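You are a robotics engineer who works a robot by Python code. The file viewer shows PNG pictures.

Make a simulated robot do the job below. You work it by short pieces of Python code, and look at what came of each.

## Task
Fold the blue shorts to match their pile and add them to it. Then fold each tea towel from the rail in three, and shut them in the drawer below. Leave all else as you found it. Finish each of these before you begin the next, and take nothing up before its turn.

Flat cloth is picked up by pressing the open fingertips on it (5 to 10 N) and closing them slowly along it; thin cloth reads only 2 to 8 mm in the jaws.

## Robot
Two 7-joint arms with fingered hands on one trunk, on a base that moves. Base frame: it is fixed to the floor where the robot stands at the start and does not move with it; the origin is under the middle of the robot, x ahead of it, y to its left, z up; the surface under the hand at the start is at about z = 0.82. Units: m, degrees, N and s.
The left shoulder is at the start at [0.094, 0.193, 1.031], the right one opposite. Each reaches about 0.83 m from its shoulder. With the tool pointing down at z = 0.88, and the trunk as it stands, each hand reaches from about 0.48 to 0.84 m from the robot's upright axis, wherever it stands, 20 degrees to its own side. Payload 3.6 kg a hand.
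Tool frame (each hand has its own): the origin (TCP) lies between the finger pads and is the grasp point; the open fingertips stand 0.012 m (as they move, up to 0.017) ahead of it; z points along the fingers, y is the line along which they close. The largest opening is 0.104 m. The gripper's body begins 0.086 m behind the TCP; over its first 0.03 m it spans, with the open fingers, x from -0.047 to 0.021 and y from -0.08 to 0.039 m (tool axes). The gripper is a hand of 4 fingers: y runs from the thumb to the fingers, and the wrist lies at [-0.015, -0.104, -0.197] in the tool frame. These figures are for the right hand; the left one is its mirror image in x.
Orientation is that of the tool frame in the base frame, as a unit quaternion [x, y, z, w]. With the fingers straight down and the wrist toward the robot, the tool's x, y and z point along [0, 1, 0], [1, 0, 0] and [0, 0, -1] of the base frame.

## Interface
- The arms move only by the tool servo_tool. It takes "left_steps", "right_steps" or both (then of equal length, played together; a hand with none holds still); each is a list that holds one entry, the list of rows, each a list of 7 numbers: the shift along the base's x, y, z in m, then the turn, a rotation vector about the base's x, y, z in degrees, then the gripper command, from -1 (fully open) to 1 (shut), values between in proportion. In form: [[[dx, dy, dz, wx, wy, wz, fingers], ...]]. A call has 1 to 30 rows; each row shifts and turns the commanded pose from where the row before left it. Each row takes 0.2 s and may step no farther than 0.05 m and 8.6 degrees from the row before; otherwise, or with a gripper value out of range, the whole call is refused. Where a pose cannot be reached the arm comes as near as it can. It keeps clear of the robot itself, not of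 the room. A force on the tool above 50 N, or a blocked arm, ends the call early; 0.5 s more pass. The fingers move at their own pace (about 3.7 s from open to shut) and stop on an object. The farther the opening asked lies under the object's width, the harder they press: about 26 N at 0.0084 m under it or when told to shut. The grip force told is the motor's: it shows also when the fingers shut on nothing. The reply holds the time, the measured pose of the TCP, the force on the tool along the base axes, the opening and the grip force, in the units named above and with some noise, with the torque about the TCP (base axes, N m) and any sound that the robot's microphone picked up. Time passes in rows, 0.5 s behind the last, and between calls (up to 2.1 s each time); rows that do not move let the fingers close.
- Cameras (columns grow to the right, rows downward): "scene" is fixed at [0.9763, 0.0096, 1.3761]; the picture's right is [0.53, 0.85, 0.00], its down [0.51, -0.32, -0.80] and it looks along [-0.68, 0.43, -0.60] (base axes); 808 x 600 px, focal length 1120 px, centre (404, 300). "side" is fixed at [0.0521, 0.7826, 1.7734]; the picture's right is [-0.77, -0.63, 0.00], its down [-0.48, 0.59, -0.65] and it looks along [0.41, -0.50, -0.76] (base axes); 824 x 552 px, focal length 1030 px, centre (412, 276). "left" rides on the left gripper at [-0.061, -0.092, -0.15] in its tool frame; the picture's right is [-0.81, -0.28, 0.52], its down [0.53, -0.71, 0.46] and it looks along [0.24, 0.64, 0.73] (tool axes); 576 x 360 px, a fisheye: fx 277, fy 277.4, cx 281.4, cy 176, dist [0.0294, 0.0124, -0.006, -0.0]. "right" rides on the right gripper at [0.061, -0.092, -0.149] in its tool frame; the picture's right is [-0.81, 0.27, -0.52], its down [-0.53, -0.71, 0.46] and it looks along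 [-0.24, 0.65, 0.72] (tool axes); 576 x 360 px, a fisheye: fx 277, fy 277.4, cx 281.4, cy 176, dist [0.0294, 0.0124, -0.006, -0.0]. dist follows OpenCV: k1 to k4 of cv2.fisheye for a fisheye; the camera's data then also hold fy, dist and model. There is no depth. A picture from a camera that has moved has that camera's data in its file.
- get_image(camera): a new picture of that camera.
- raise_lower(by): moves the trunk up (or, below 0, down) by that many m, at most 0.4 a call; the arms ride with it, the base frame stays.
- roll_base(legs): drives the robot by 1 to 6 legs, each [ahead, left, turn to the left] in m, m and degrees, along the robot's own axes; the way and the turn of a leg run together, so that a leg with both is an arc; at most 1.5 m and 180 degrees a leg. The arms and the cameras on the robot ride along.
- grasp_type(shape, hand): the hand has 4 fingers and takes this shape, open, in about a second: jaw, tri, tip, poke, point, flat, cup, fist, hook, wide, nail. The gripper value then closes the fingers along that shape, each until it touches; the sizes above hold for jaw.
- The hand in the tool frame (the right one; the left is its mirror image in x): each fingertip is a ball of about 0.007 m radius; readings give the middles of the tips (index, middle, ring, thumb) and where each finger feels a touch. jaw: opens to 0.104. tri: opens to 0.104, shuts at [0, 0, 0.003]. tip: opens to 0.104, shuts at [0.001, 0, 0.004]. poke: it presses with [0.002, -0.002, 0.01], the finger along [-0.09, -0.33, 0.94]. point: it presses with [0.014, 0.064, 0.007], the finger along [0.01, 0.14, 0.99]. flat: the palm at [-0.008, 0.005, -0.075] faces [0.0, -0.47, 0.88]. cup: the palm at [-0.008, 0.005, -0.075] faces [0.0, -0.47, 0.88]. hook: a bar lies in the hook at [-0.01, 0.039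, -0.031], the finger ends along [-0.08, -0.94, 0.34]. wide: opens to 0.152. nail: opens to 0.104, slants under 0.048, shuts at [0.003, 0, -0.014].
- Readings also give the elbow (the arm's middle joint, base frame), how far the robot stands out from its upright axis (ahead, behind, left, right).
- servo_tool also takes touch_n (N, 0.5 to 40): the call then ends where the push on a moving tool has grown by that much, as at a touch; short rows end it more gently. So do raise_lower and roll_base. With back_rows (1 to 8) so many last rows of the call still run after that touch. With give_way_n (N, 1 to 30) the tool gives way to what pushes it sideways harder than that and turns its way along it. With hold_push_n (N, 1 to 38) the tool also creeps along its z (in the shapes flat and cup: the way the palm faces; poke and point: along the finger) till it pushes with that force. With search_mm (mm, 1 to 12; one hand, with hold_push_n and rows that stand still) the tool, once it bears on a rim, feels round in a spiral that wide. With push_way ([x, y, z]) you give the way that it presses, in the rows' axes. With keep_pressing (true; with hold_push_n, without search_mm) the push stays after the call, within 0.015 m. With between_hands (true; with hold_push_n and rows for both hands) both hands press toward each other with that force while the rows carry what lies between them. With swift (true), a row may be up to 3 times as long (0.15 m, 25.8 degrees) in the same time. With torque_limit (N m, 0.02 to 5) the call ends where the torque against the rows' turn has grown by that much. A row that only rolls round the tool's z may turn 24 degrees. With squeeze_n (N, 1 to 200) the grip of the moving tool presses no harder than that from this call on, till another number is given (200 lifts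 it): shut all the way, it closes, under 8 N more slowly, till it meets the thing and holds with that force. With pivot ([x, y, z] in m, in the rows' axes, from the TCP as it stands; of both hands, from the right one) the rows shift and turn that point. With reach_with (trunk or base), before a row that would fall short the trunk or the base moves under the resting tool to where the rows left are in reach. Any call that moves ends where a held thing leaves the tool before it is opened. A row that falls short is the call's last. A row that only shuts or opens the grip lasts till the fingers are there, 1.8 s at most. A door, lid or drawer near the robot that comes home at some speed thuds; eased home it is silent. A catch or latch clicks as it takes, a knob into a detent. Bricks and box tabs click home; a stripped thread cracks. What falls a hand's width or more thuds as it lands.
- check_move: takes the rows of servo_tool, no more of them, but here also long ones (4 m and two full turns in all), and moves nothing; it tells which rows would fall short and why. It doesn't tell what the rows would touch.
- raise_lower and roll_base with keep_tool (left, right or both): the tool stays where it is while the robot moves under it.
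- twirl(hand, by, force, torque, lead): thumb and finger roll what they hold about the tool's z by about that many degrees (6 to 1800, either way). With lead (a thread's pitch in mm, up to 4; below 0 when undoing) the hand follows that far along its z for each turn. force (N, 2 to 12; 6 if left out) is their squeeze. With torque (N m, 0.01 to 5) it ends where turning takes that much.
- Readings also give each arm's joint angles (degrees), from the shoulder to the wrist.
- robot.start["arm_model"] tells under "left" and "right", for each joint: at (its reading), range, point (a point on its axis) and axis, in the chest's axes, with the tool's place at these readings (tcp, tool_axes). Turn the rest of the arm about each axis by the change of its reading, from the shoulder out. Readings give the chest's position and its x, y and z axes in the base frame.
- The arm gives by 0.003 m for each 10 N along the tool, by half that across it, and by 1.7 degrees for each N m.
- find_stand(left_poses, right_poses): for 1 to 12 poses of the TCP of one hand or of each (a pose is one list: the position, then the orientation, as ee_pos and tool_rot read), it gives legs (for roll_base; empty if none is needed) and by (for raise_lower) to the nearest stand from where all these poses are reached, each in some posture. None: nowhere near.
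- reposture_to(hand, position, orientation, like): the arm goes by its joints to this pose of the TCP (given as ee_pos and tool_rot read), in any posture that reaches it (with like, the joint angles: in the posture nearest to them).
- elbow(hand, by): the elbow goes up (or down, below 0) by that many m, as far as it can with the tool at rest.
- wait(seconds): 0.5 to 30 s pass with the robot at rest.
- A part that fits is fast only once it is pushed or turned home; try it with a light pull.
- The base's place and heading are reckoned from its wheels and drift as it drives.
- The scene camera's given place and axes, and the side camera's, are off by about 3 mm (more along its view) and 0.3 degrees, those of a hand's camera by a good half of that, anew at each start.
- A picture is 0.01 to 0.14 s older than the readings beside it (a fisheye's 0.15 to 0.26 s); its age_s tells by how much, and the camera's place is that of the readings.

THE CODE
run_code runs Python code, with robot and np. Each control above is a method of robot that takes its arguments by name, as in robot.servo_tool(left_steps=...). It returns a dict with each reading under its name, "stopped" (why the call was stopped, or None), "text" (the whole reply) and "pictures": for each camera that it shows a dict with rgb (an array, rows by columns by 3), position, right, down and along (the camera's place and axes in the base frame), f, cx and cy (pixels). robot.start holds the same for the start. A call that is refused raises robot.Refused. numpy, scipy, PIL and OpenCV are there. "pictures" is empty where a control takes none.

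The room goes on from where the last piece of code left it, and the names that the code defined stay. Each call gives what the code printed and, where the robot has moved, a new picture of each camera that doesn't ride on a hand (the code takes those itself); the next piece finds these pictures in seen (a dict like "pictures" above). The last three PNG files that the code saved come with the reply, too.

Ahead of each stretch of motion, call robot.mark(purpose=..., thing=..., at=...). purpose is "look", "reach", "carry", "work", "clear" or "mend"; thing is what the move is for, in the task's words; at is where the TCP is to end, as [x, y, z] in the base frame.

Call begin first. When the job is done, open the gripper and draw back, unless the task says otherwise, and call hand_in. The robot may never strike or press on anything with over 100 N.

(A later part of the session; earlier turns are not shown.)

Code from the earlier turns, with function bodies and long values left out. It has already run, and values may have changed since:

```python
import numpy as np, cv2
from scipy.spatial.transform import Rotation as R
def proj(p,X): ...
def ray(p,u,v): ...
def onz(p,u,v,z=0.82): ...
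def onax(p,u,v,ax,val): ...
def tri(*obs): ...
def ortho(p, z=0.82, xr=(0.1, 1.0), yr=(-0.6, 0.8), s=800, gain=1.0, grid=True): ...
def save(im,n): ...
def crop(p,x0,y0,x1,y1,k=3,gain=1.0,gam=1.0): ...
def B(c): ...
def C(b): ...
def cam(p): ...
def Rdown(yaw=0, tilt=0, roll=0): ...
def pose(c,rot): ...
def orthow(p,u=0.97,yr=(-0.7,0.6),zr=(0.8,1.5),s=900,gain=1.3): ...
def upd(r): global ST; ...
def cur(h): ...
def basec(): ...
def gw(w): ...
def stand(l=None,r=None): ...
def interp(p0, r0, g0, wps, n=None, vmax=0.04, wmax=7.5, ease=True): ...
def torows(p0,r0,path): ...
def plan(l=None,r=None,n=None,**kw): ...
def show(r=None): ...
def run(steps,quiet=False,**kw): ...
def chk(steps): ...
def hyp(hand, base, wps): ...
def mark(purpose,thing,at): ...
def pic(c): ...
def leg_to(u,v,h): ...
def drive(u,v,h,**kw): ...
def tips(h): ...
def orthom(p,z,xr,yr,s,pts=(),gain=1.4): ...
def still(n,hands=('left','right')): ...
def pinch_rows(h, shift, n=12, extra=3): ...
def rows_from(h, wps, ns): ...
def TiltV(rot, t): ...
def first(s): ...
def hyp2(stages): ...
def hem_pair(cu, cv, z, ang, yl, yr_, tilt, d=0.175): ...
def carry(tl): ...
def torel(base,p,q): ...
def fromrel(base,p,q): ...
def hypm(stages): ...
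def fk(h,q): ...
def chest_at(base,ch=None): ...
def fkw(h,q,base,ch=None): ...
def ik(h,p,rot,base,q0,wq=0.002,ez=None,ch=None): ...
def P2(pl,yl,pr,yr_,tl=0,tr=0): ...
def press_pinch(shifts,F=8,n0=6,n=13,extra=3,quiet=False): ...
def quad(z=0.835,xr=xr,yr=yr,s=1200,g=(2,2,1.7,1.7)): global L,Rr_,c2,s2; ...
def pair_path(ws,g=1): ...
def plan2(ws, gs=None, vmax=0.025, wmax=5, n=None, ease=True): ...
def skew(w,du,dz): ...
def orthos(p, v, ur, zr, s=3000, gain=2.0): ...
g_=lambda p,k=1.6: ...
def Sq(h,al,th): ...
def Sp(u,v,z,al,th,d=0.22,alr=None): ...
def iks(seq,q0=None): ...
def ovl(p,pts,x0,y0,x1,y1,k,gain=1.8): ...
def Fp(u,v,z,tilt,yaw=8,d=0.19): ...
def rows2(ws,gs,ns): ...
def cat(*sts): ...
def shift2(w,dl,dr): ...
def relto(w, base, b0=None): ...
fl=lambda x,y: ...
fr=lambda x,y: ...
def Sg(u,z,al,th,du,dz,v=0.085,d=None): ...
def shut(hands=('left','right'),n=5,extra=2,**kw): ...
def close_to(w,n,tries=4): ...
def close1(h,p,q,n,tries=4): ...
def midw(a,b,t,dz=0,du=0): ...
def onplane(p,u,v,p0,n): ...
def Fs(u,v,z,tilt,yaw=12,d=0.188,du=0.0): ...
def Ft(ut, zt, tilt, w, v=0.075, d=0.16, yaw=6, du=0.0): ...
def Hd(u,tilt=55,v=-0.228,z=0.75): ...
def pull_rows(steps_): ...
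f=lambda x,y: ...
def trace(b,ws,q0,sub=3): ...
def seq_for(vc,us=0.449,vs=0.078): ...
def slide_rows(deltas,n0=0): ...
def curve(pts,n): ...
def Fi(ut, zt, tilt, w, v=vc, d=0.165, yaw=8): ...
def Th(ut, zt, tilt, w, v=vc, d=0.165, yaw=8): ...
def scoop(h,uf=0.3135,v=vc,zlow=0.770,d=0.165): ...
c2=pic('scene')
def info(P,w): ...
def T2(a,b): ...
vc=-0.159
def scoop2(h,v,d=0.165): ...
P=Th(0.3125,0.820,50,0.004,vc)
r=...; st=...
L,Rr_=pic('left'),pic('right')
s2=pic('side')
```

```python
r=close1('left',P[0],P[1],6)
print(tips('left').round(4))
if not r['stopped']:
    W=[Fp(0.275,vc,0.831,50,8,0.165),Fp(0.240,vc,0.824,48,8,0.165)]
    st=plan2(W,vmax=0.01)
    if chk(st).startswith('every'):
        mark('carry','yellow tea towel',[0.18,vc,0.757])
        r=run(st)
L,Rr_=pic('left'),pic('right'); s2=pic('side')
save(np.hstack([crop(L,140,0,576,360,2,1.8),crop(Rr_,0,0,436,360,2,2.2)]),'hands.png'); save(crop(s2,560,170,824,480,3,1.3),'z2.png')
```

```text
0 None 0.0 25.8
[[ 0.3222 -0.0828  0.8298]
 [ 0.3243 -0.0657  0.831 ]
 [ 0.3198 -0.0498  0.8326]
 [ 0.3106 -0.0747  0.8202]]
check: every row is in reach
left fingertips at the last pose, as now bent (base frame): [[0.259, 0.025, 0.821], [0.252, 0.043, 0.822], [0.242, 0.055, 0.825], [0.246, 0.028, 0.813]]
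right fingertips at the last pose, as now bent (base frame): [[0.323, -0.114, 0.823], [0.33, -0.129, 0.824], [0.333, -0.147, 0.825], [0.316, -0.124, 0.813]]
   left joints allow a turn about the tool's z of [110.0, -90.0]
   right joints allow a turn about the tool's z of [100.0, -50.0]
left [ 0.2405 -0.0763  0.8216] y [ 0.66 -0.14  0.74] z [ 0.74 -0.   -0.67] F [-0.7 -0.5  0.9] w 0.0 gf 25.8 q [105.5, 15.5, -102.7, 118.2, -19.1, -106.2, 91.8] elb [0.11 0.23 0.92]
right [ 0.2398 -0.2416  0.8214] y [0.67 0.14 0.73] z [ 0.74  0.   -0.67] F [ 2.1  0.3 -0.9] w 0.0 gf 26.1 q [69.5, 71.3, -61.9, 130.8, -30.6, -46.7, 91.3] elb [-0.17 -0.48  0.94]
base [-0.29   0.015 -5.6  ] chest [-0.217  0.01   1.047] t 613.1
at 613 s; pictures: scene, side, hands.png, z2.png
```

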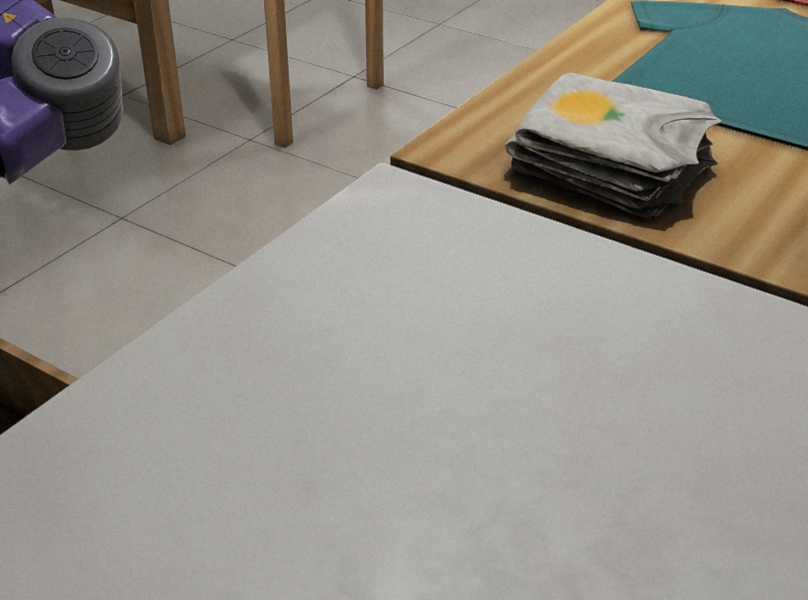

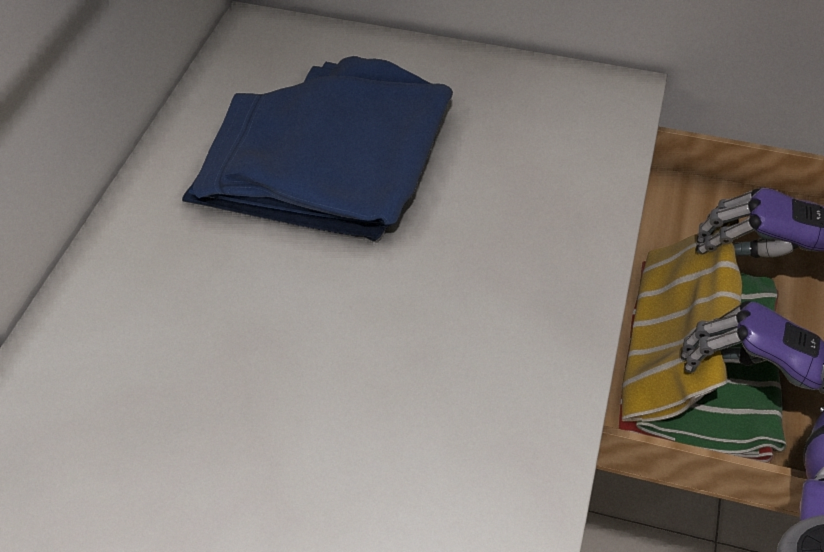

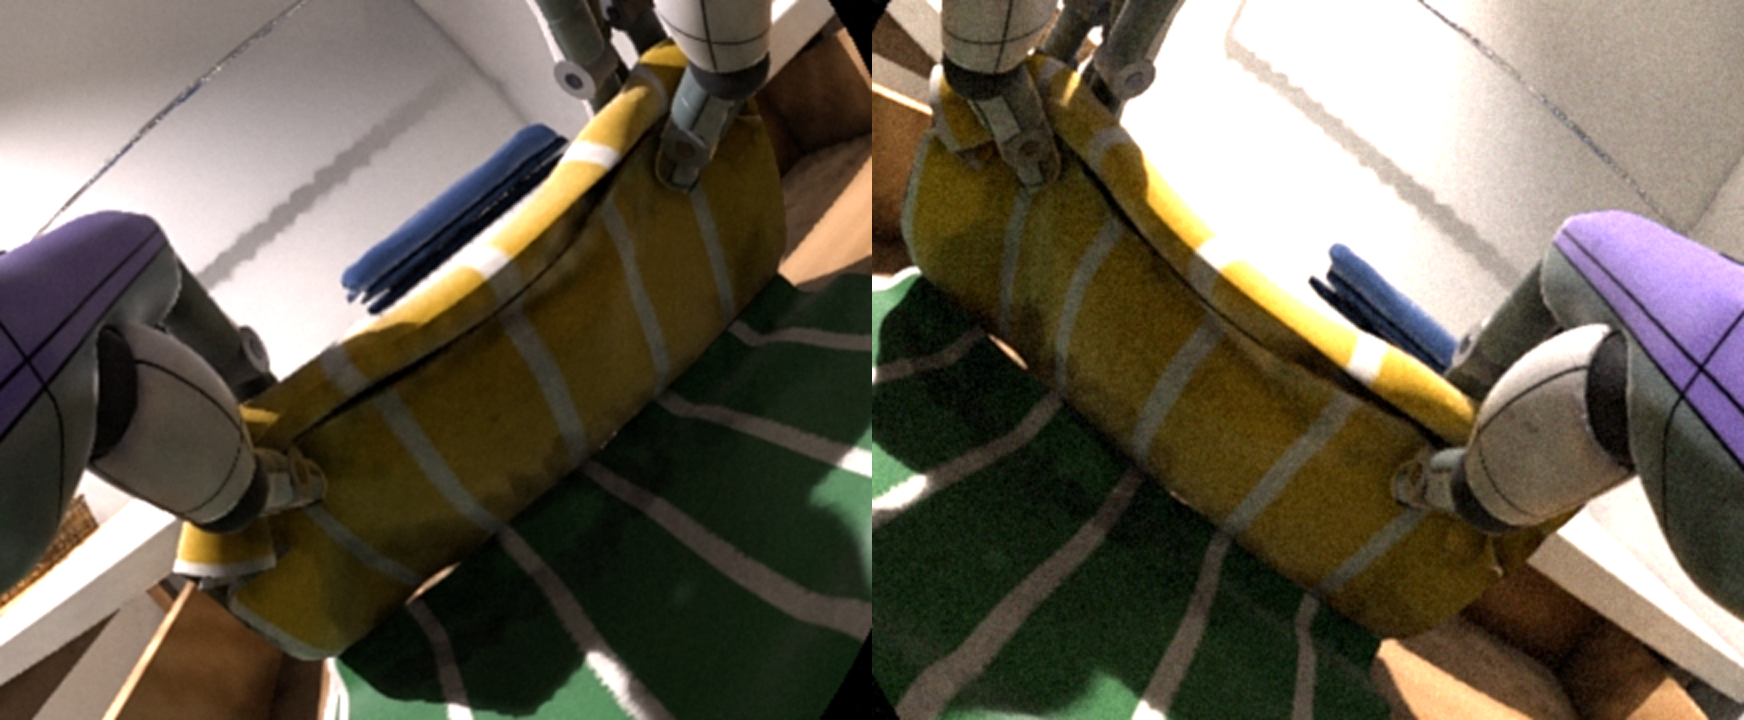

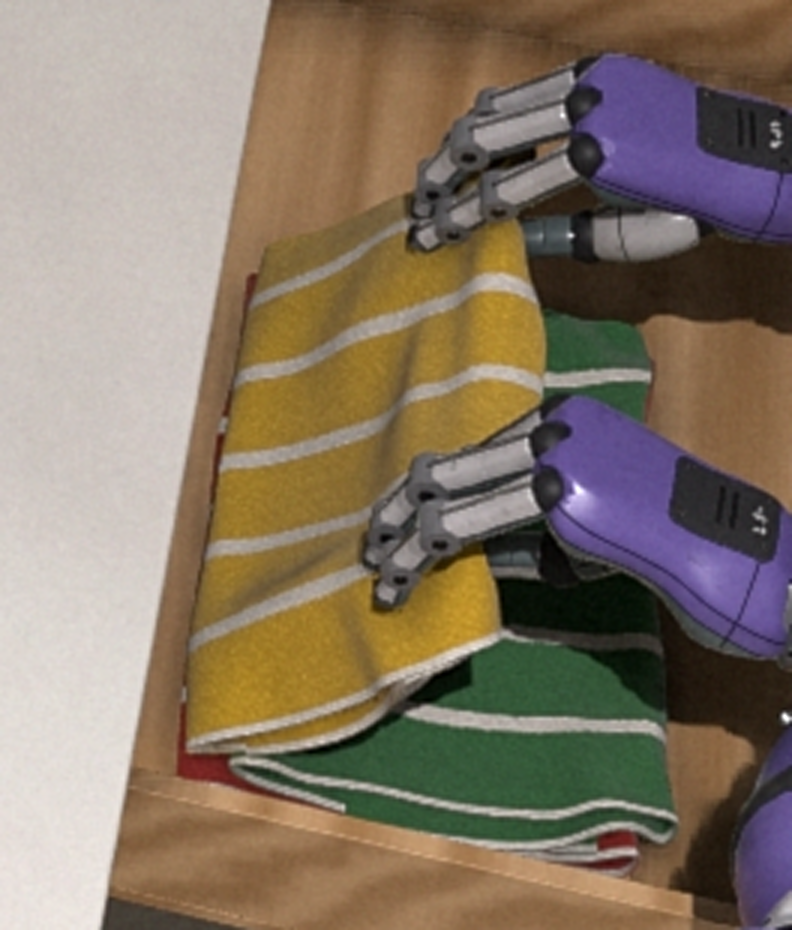

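```python
print(onz(s2,560+188/3,170+748/3,0.745).round(3),onz(s2,560+268/3,170+243/3,0.745).round(3),onz(s2,560+220/3,170+462/3,0.745).round(3))
W=[Fp(0.222,vc,0.804,42,8,0.165),Fp(0.201,vc,0.778,34,8,0.165),Fp(0.187,vc,0.759,26,8,0.165)]
st=plan2(W,vmax=0.01,wmax=3)
if chk(st).startswith('every'):
    mark('carry','yellow tea towel',[0.187,vc,0.759])
    r=run(st)
L,Rr_=pic('left'),pic('right'); s2=pic('side')
save(np.hstack([crop(L,140,0,576,360,2,1.8),crop(Rr_,0,0,436,360,2,2.2)]),'hands.png'); save(crop(s2,590,200,824,500,4,1.3),'z2.png')
```

```text
[ 0.303 -0.012  0.745] [ 0.305 -0.288  0.745] [ 0.309 -0.158  0.745]
check: every row is in reach
left fingertips at the last pose, as now bent (base frame): [[0.209, 0.002, 0.756], [0.205, 0.019, 0.756], [0.194, 0.033, 0.761], [0.195, 0.005, 0.753]]
right fingertips at the last pose, as now bent (base frame): [[0.274, -0.136, 0.757], [0.282, -0.15, 0.758], [0.284, -0.168, 0.761], [0.265, -0.148, 0.752]]
   left joints allow a turn about the tool's z of [100.0, -10.0]
   right joints allow a turn about the tool's z of [70.0, -30.0]
left [ 0.1869 -0.0761  0.7598] y [ 0.89 -0.14  0.43] z [ 0.44 -0.   -0.9 ] F [-0.7 -0.5  0.2] w 0.0 gf 25.6 q [99.0, 15.8, -95.3, 122.0, -1.3, -106.3, 91.0] elb [0.09 0.23 0.89]
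right [ 0.1871 -0.242   0.7599] y [0.89 0.14 0.44] z [ 0.44 -0.   -0.9 ] F [ 1.7  0.3 -0.9] w 0.0 gf 26.4 q [73.1, 75.2, -65.7, 135.2, -1.3, -49.0, 75.5] elb [-0.18 -0.48  0.96]
base [-0.29   0.015 -5.6  ] chest [-0.217  0.01   1.046] t 616.0
at 617 s; pictures: scene, side, hands.png, z2.png
```

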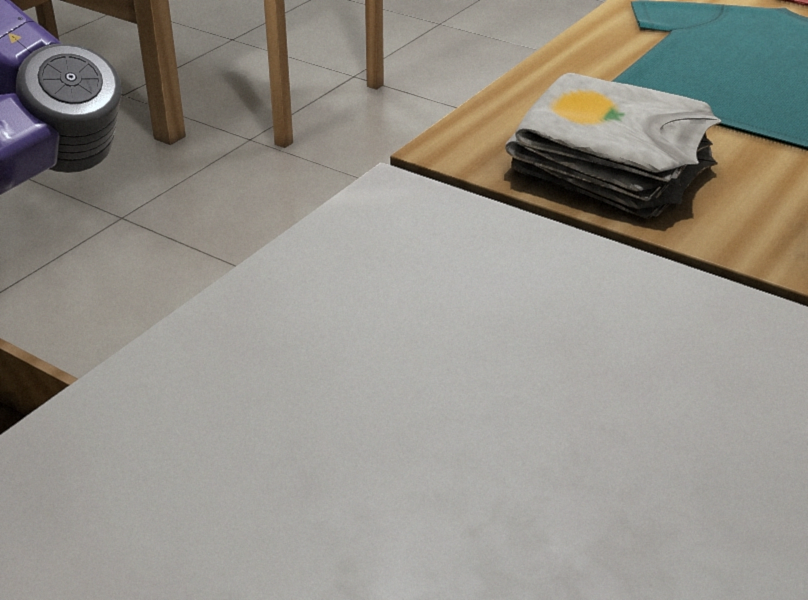

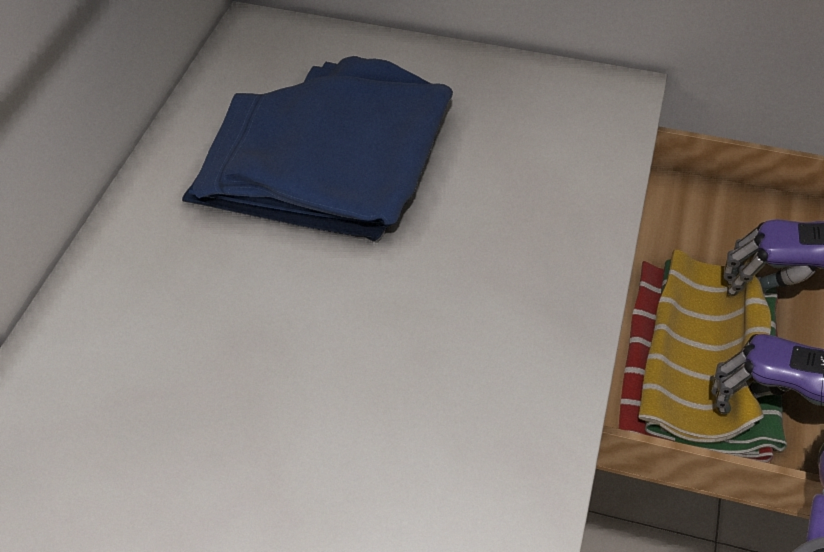

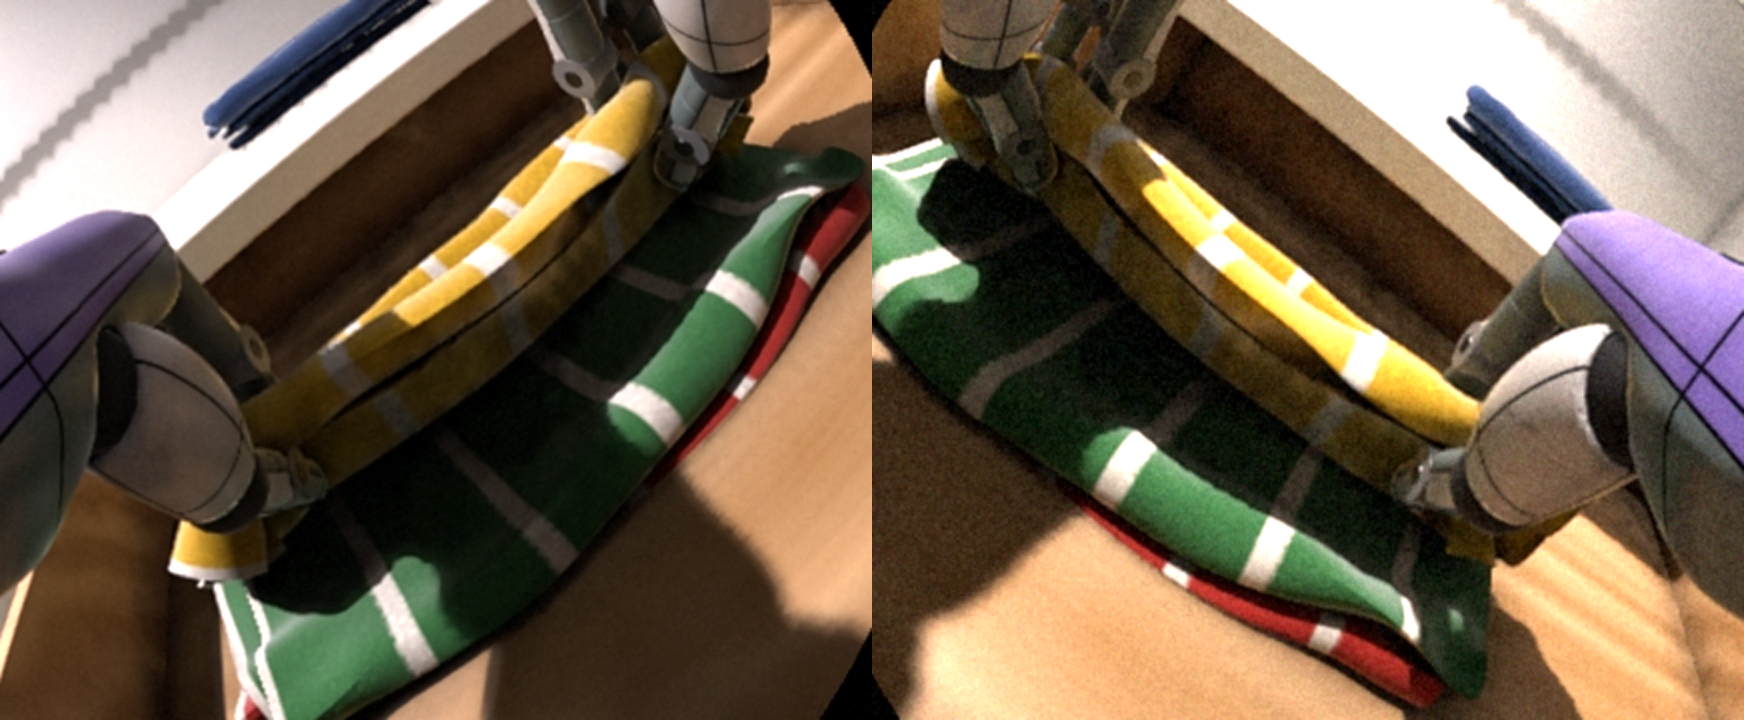

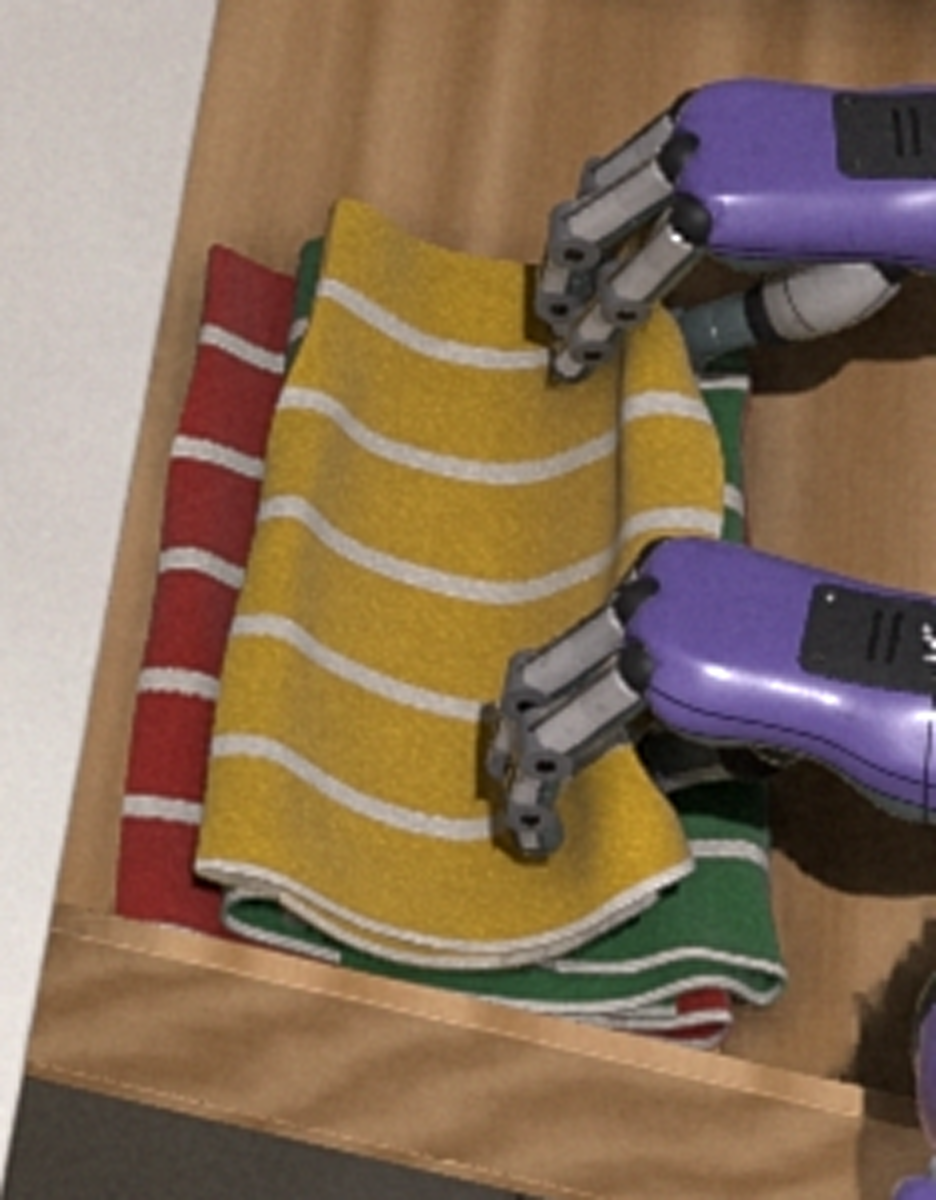

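```python
W=[Fp(0.203,vc,0.753,26,8,0.165)]
st=plan2(W,vmax=0.006,wmax=3)
mark('carry','yellow tea towel',[0.203,vc,0.753])
r=run(st)
L,Rr_=pic('left'),pic('right'); s2=pic('side')
save(np.hstack([crop(L,140,0,576,360,2,1.8),crop(Rr_,0,0,436,360,2,2.2)]),'hands.png'); save(crop(s2,590,200,824,500,4,1.3),'z2.png')
```

```text
left joints allow a turn about the tool's z of [100.0, -20.0]
   right joints allow a turn about the tool's z of [80.0, -30.0]
left [ 0.2029 -0.0764  0.7527] y [ 0.89 -0.14  0.43] z [ 0.43 -0.   -0.9 ] F [-0.8 -0.5  0.9] w 0.0 gf 26.1 q [98.8, 16.6, -94.9, 119.1, -1.3, -102.6, 90.6] elb [0.09 0.23 0.89]
right [ 0.2033 -0.2416  0.7532] y [0.89 0.14 0.44] z [ 0.44 -0.   -0.9 ] F [ 1.6  0.3 -0.7] w 0.0 gf 25.9 q [73.9, 72.4, -65.6, 131.7, -0.3, -48.0, 73.8] elb [-0.17 -0.48  0.95]
base [-0.29   0.015 -5.6  ] chest [-0.217  0.01   1.046] t 617.8
at 618 s; pictures: scene, side, hands.png, z2.png
```

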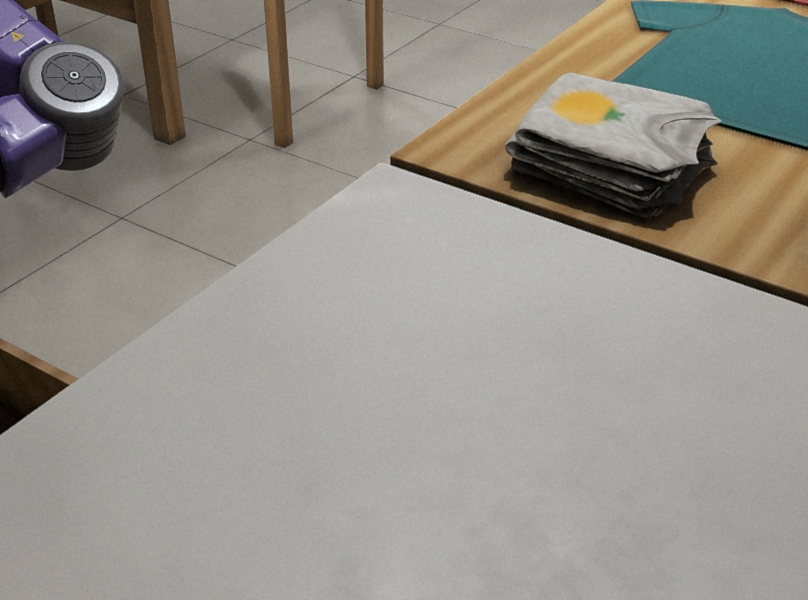

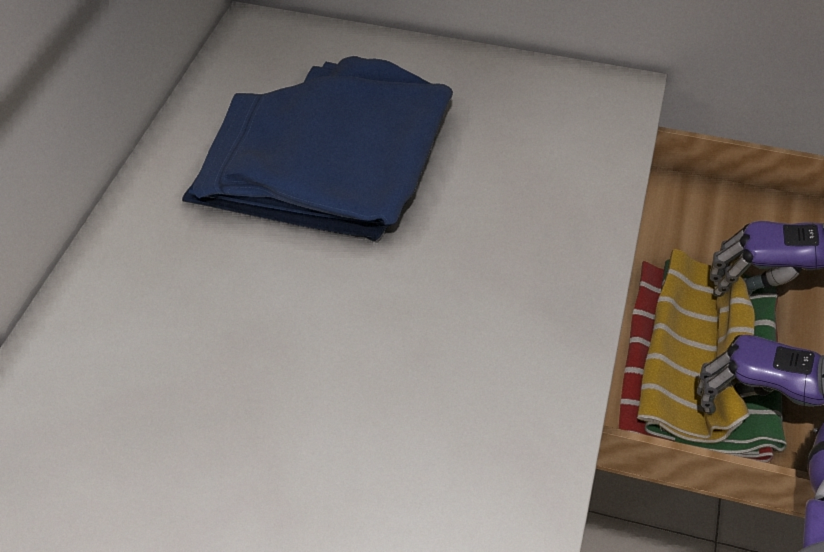

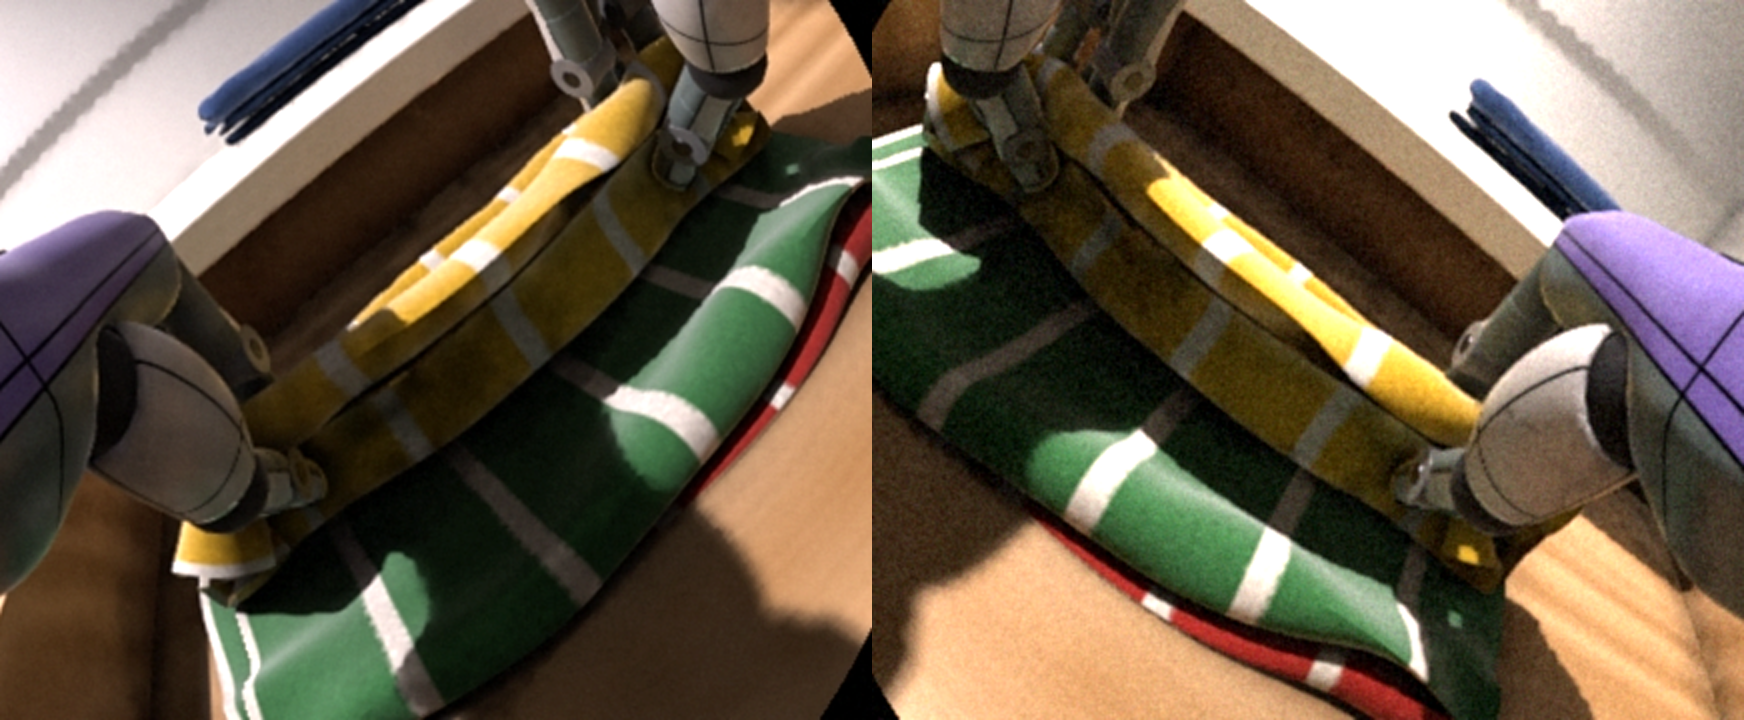

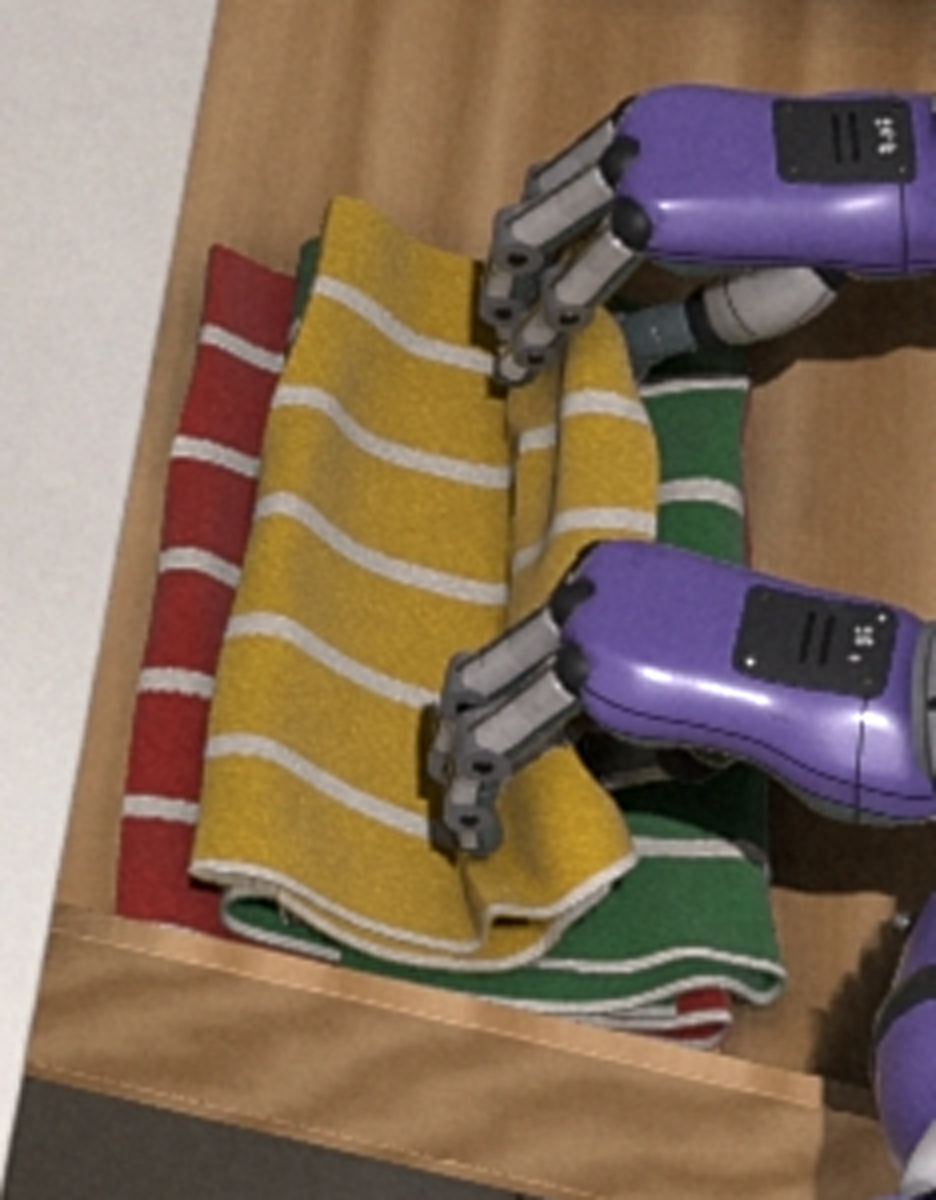

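```python
W0=Fp(0.187,vc,0.756,25,8,0.165); W1=Fp(0.183,vc,0.761,21,8,0.165); W2=Fp(0.157,vc,0.778,13,8,0.165)
info(W1,0.03); info(W2,0.09)
st0=rows2([W0],[1.0],[4]); 
mark('carry','yellow tea towel',[0.187,vc,0.756])
r=run(st0,quiet=True)
if not r['stopped']:
    st=rows2([W1,W2,W2],[gw(0.03),gw(0.09),gw(0.09)],[6,11,1])
    if chk(st).startswith('every'):
        mark('clear','yellow tea towel',[0.157,vc,0.778])
        r=run(st)
L,Rr_=pic('left'),pic('right'); s2=pic('side')
save(np.hstack([crop(L,140,0,576,360,2,1.8),crop(Rr_,0,0,436,360,2,2.2)]),'hands.png'); save(crop(s2,590,200,824,500,4,1.3),'z2.png')
```

```text
tcp [ 0.183 -0.076  0.761] thumb [ 0.163 -0.073  0.751] fing [ 0.205 -0.077  0.766] cam [ 0.036 -0.124  0.865] wrist [ 0.018 -0.047  0.909]
 tcp [ 0.183 -0.242  0.761] thumb [ 0.163 -0.245  0.751] fing [ 0.205 -0.241  0.766] cam [ 0.036 -0.194  0.865] wrist [ 0.018 -0.271  0.909]
 tcp [ 0.157 -0.076  0.778] thumb [ 0.107 -0.069  0.764] fing [ 0.208 -0.081  0.786] cam [ 0.026 -0.124  0.902] wrist [ 0.014 -0.047  0.947]
 tcp [ 0.157 -0.242  0.778] thumb [ 0.107 -0.249  0.764] fing [ 0.208 -0.237  0.786] cam [ 0.026 -0.194  0.902] wrist [ 0.014 -0.271  0.947]
check: every row is in reach
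left fingertips at the last pose, as now bent (base frame): [[0.181, -0.012, 0.775], [0.176, 0.006, 0.774], [0.166, 0.02, 0.78], [0.166, -0.009, 0.774]]
right fingertips at the last pose, as now bent (base frame): [[0.246, -0.149, 0.775], [0.253, -0.163, 0.775], [0.256, -0.18, 0.779], [0.236, -0.161, 0.772]]
   left joints allow a turn about the tool's z of [270.0, -60.0]
   right joints allow a turn about the tool's z of [60.0, -230.0]
left [ 0.1566 -0.0768  0.7789] y [ 0.96 -0.14  0.23] z [ 0.23 -0.   -0.97] F [-0.7 -0.7  0. ] w 0.0907 gf 0.0 q [98.5, 14.8, -84.8, 125.7, 14.6, -110.8, 87.3] elb [0.1  0.23 0.89]
right [ 0.1565 -0.2421  0.7781] y [0.97 0.14 0.22] z [ 0.22 -0.   -0.97] F [ 1.5  0.1 -1.3] w 0.0905 gf 0.0 q [82.0, 77.8, -63.5, 139.5, 28.1, -56.4, 61.1] elb [-0.17 -0.49  0.98]
base [-0.29   0.015 -5.6  ] chest [-0.217  0.01   1.045] t 623.2
at 623 s; pictures: scene, side, hands.png, z2.png
```

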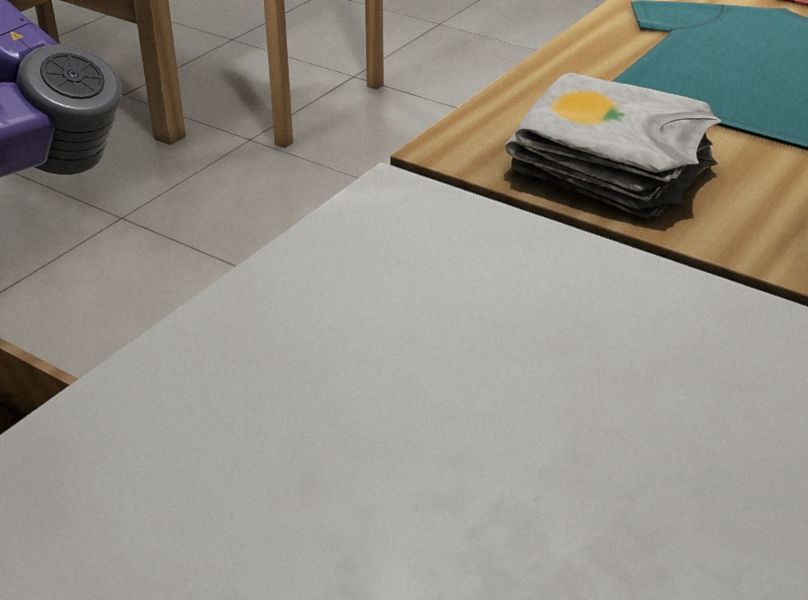

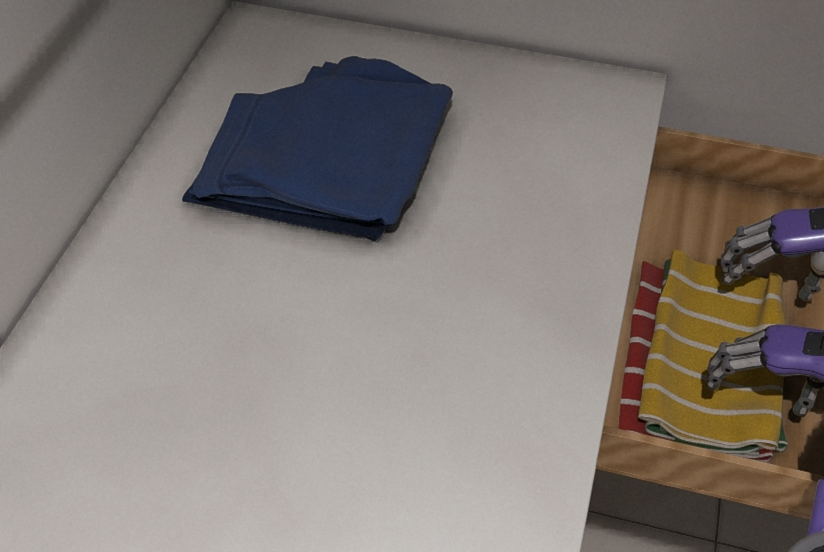

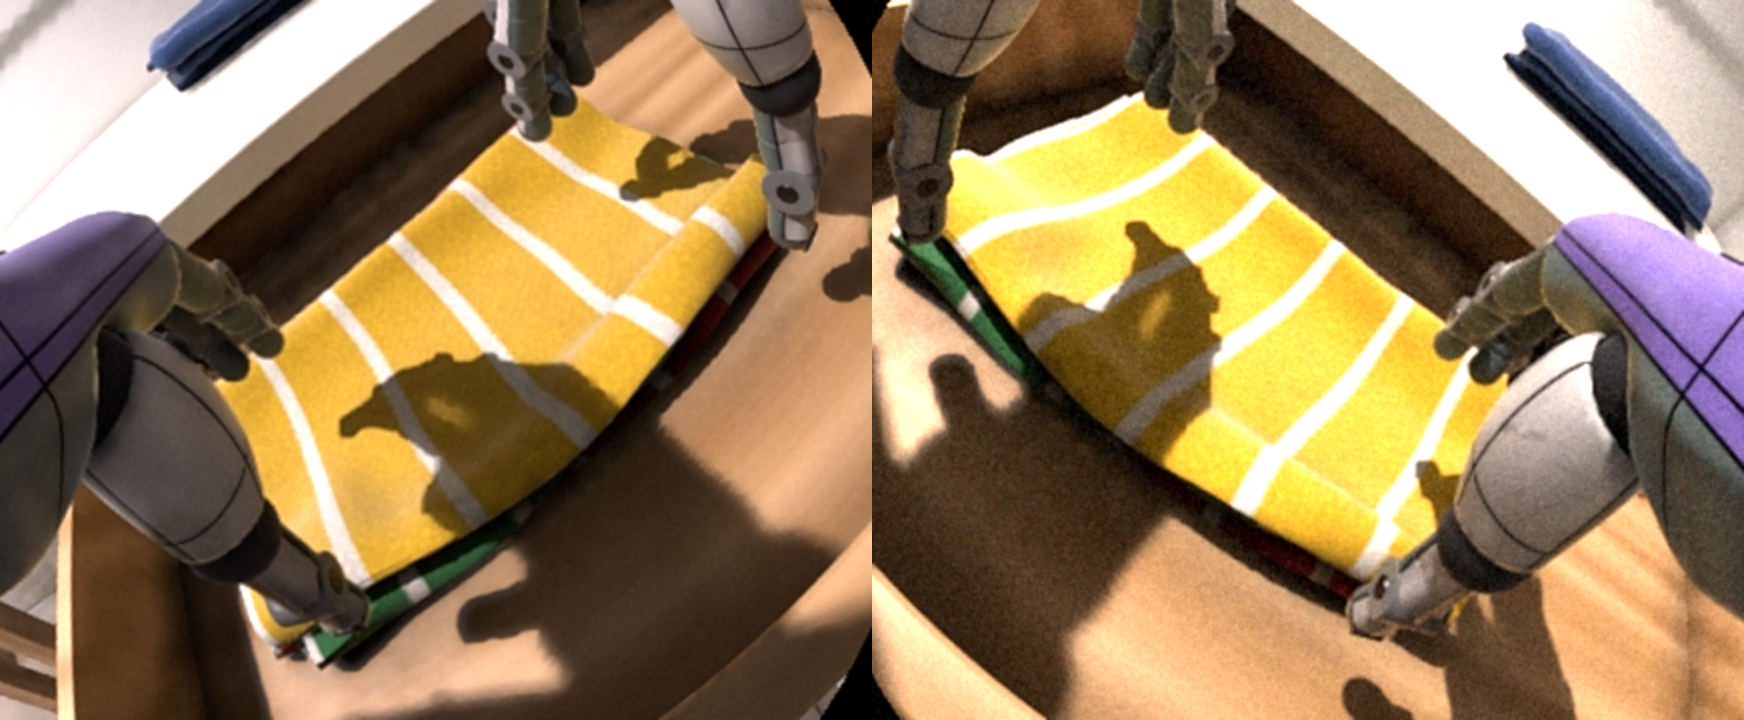

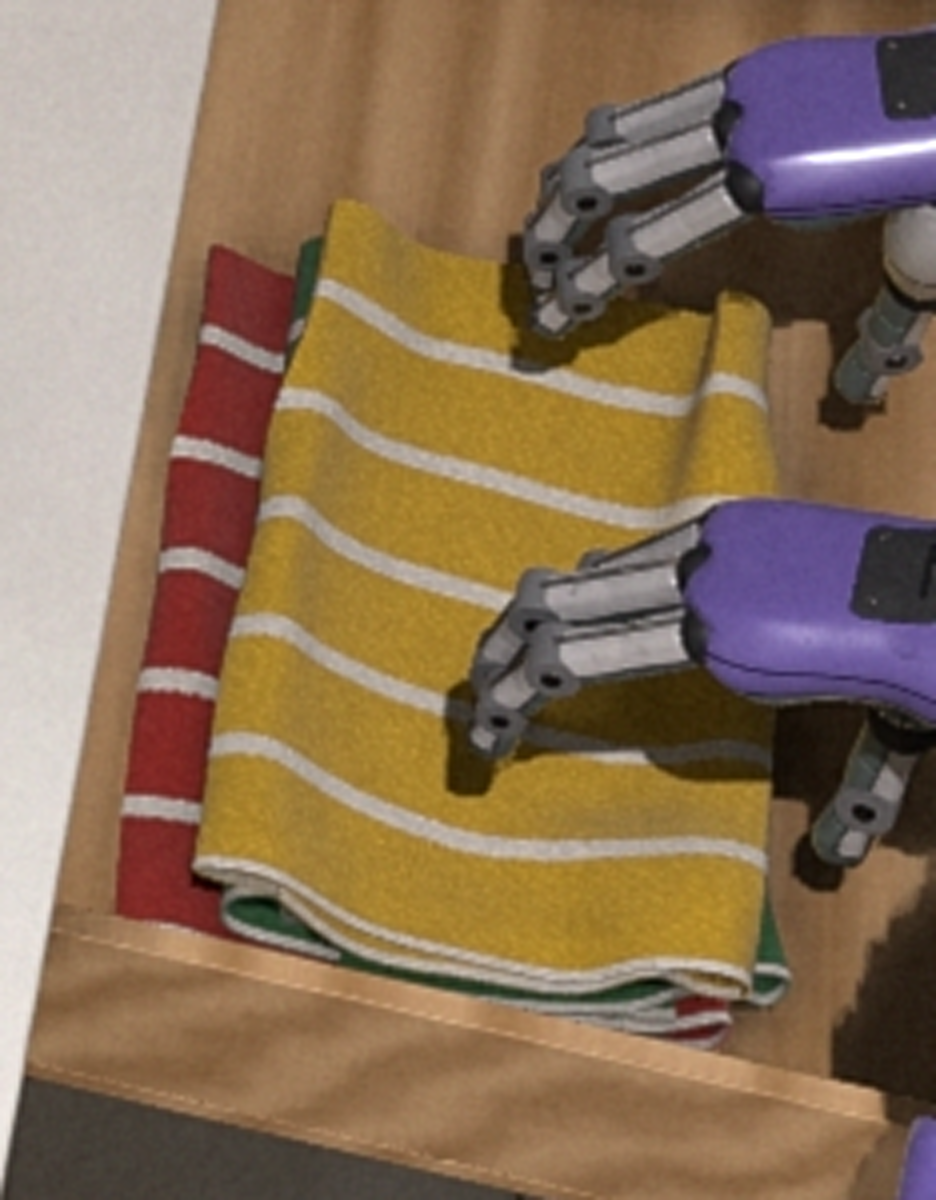

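```python
def T3(a,b): return tri((L,140+a[0]/2,a[1]/2),(Rr_,(b[0]-872)/2,b[1]/2))
for n,a,b in [('far1',(258,355),(1206,138)),('far2',(325,294),(1268,190)),('far3',(393,236),(1338,244)),('far4',(456,184),(1405,297)),
              ('near1',(366,582),(962,252)),('near2',(478,522),(1035,343)),('near3',(588,442),(1124,438)),('near4',(675,340),(1243,508)),('near5',(742,250),(1370,570)),('ridge4',(622,303),(1275,455)),('ridge5',(703,212),(1388,526))]:
    print(n,T3(a,b))
def S(x,y): return (s2,590+x/4,200+y/4)
print(tri(S(318,287),(L,140+520/2,130/2)),tri(S(278,400),(L,140+456/2,184/2),(Rr_,(1405-872)/2,297/2)),tri(S(714,383),(L,140+703/2,212/2),(Rr_,(1388-872)/2,526/2)))
```

```text
far1 (array([ 0.2711, -0.0682,  0.745 ]), [[-0.3, -0.3], [-0.3, 0.3]])
far2 (array([ 0.2659, -0.1167,  0.7493]), [[0.5, 0.7], [0.5, -0.7]])
far3 (array([ 0.2684, -0.163 ,  0.7489]), [[0.3, 0.4], [0.3, -0.4]])
far4 (array([ 0.2703, -0.2074,  0.7484]), [[0.0, 0.1], [0.0, -0.1]])
near1 (array([ 0.1186, -0.0716,  0.7463]), [[0.9, 1.3], [1.1, -1.2]])
near2 (array([ 0.1201, -0.112 ,  0.7347]), [[0.3, 0.4], [0.3, -0.4]])
near3 (array([ 0.1184, -0.1577,  0.732 ]), [[0.8, 1.0], [0.8, -1.0]])
near4 (array([ 0.1219, -0.2035,  0.7385]), [[0.2, 0.3], [0.2, -0.3]])
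near5 (array([ 0.1318, -0.2537,  0.7354]), [[-1.0, -1.1], [-1.0, 1.2]])
ridge4 (array([ 0.1461, -0.2019,  0.7416]), [[0.7, 0.9], [0.7, -1.0]])
ridge5 (array([ 0.1428, -0.2476,  0.7519]), [[0.6, 0.7], [0.5, -0.8]])
(array([ 0.2747, -0.2578,  0.7463]), [[0.1, -0.4], [-0.1, 0.4]]) (array([ 0.2812, -0.2094,  0.7416]), [[0.3, -0.2], [-1.1, 1.0], [1.0, 0.8]]) (array([ 0.1465, -0.25  ,  0.747 ]), [[0.3, -0.6], [-0.5, 2.0], [1.2, -0.2]])
at 623 s; pictures: none, as the robot has not moved
```

```python
for n,(x,y) in dict(a=(170,140),b=(283,145),c=(375,87)).items(): print(n,onz(c2,x,y,0).round(2))
b0=tuple(basec()); bC=(-0.465,0.032,-5.6)
A1=Fp(0.155,vc,0.81,14,8,0.165)
def pair(l,r): return (l[0],l[1],r[0],r[1])
Lq=lambda t,y: R.from_euler('z',y,degrees=True)*R.from_euler('y',-t,degrees=True)*Rdown(0)
A2=pair((np.array([0.19,-0.02,0.885]),Lq(25,-8)),Hd(0.21,38,-0.235,0.885))
A3=pair((np.array([0.21,0.10,0.92]),Lq(35,-5)),Hd(0.262,72,-0.239,0.925))
b1=b0
A3c=relto(A3,b0,bC)
print(A3c[0],A3c[2])
Lh=A3c[:2]
H=[Hd(0.01,74,-0.222,0.875),Hd(-0.045,72,-0.222,0.81),Hd(-0.047,60,-0.222,0.762),Hd(-0.014,57,-0.222,0.743),Hd(0.15,57,-0.222,0.743),Hd(0.305,57,-0.222,0.743),Hd(0.26,57,-0.222,0.77),Hd(0.15,57,-0.222,0.85)]
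seq=[(b0,[A1,A2,A3]),(bC,[A3c]+[pair(Lh,h) for h in H])]
print(hyp2(seq)); iks([(tuple(np.round(b,3).tolist()),w) for b,w in seq])
```

```text
a [-1.02  1.38  0.  ]
b [-0.76  1.52  0.  ]
c [-0.76  1.92  0.  ]
[0.03522684 0.11684379 0.92      ] [ 0.08722684 -0.22215621  0.925     ]
left hand would fall short: row 3, 4, 5, 6, 7, 8, 9, 10, 11, 12 (row 3: joint 4 at its end (1 is at the shoulder); short by 0.081 m and 6.0 degrees; the last pose is in reach with the trunk moved by 0.1 m; with reach_with the robot looks for a place from which
(-0.29, 0.015, -5.6) [ 0.16 -0.16  0.81] [104, 14, -84, 129, 20, -115, 90] e0.0 el[0.11 0.22 0.92] | [86, 80, -61, 143, 33, -59, 61] e0.0 el[-0.18 -0.49  0.99]
(-0.29, 0.015, -5.6) [ 0.2  -0.13  0.88] [110, 27, -79, 140, 19, -112, 86] e0.0 el[0.11 0.28 0.96] | [108, 77, -85, 144, 3, -61, 86] e0.0043 el[-0.15 -0.49  1.  ]
(-0.29, 0.015, -5.6) [ 0.24 -0.07  0.92] [170, 39, -134, 144, 31, -79, 120] e0.0289 el[0.04 0.36 1.19] | [97, 69, -89, 131, -54, -66, 114] e0.0 el[-0.12 -0.48  0.96]
(-0.465, 0.032, -5.6) [ 0.06 -0.05  0.92] [170, 39, -134, 144, 31, -79, 120] e0.0287 el[-0.14  0.37  1.19] | [97, 69, -89, 131, -54, -66, 114] e0.0 el[-0.3  -0.46  0.96]
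(-0.465, 0.032, -5.6) [ 0.02 -0.05  0.9 ] [170, 39, -134, 144, 31, -79, 120] e0.0287 el[-0.14  0.37  1.19] | [86, 74, -97, 136, -72, -77, 119] e0.0 el[-0.33 -0.47  0.95]
(-0.465, 0.032, -5.6) [-0.   -0.05  0.86] [170, 39, -134, 144, 31, -79, 120] e0.0287 el[-0.14  0.37  1.19] | [76, 72, -104, 132, -85, -86, 123] e0.0 el[-0.35 -0.46  0.93]
(-0.465, 0.032, -5.6) [-0.01 -0.05  0.84] [170, 39, -134, 144, 31, -79, 120] e0.0287 el[-0.14  0.37  1.19] | [76, 72, -105, 133, -75, -80, 121] e0.0 el[-0.35 -0.46  0.93]
(-0.465, 0.032, -5.6) [ 0.01 -0.05  0.83] [170, 39, -134, 144, 31, -79, 120] e0.0287 el[-0.14  0.37  1.19] | [79, 69, -103, 128, -68, -75, 122] e0.0 el[-0.33 -0.46  0.92]
(-0.465, 0.032, -5.6) [ 0.09 -0.05  0.83] [170, 39, -134, 144, 31, -79, 120] e0.0287 el[-0.14  0.37  1.19] | [91, 54, -96, 103, -54, -59, 125] e0.0 el[-0.25 -0.42  0.91]
(-0.465, 0.032, -5.6) [ 0.17 -0.05  0.83] [170, 39, -134, 144, 31, -79, 120] e0.0287 el[-0.14  0.37  1.19] | [99, 31, -94, 61, -58, -41, 141] e0.0 el[-0.16 -0.33  0.9 ]
(-0.465, 0.032, -5.6) [ 0.15 -0.05  0.84] [170, 39, -134, 144, 31, -79, 120] e0.0287 el[-0.14  0.37  1.19] | [100, 41, -95, 81, -49, -47, 129] e0.0 el[-0.18 -0.37  0.92]
(-0.465, 0.032, -5.6) [ 0.09 -0.05  0.88] [170, 39, -134, 144, 31, -79, 120] e0.0287 el[-0.14  0.37  1.19] | [105, 61, -96, 117, -38, -57, 113] e0.0 el[-0.25 -0.44  0.96]
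at 623 s; pictures: scene, side
```

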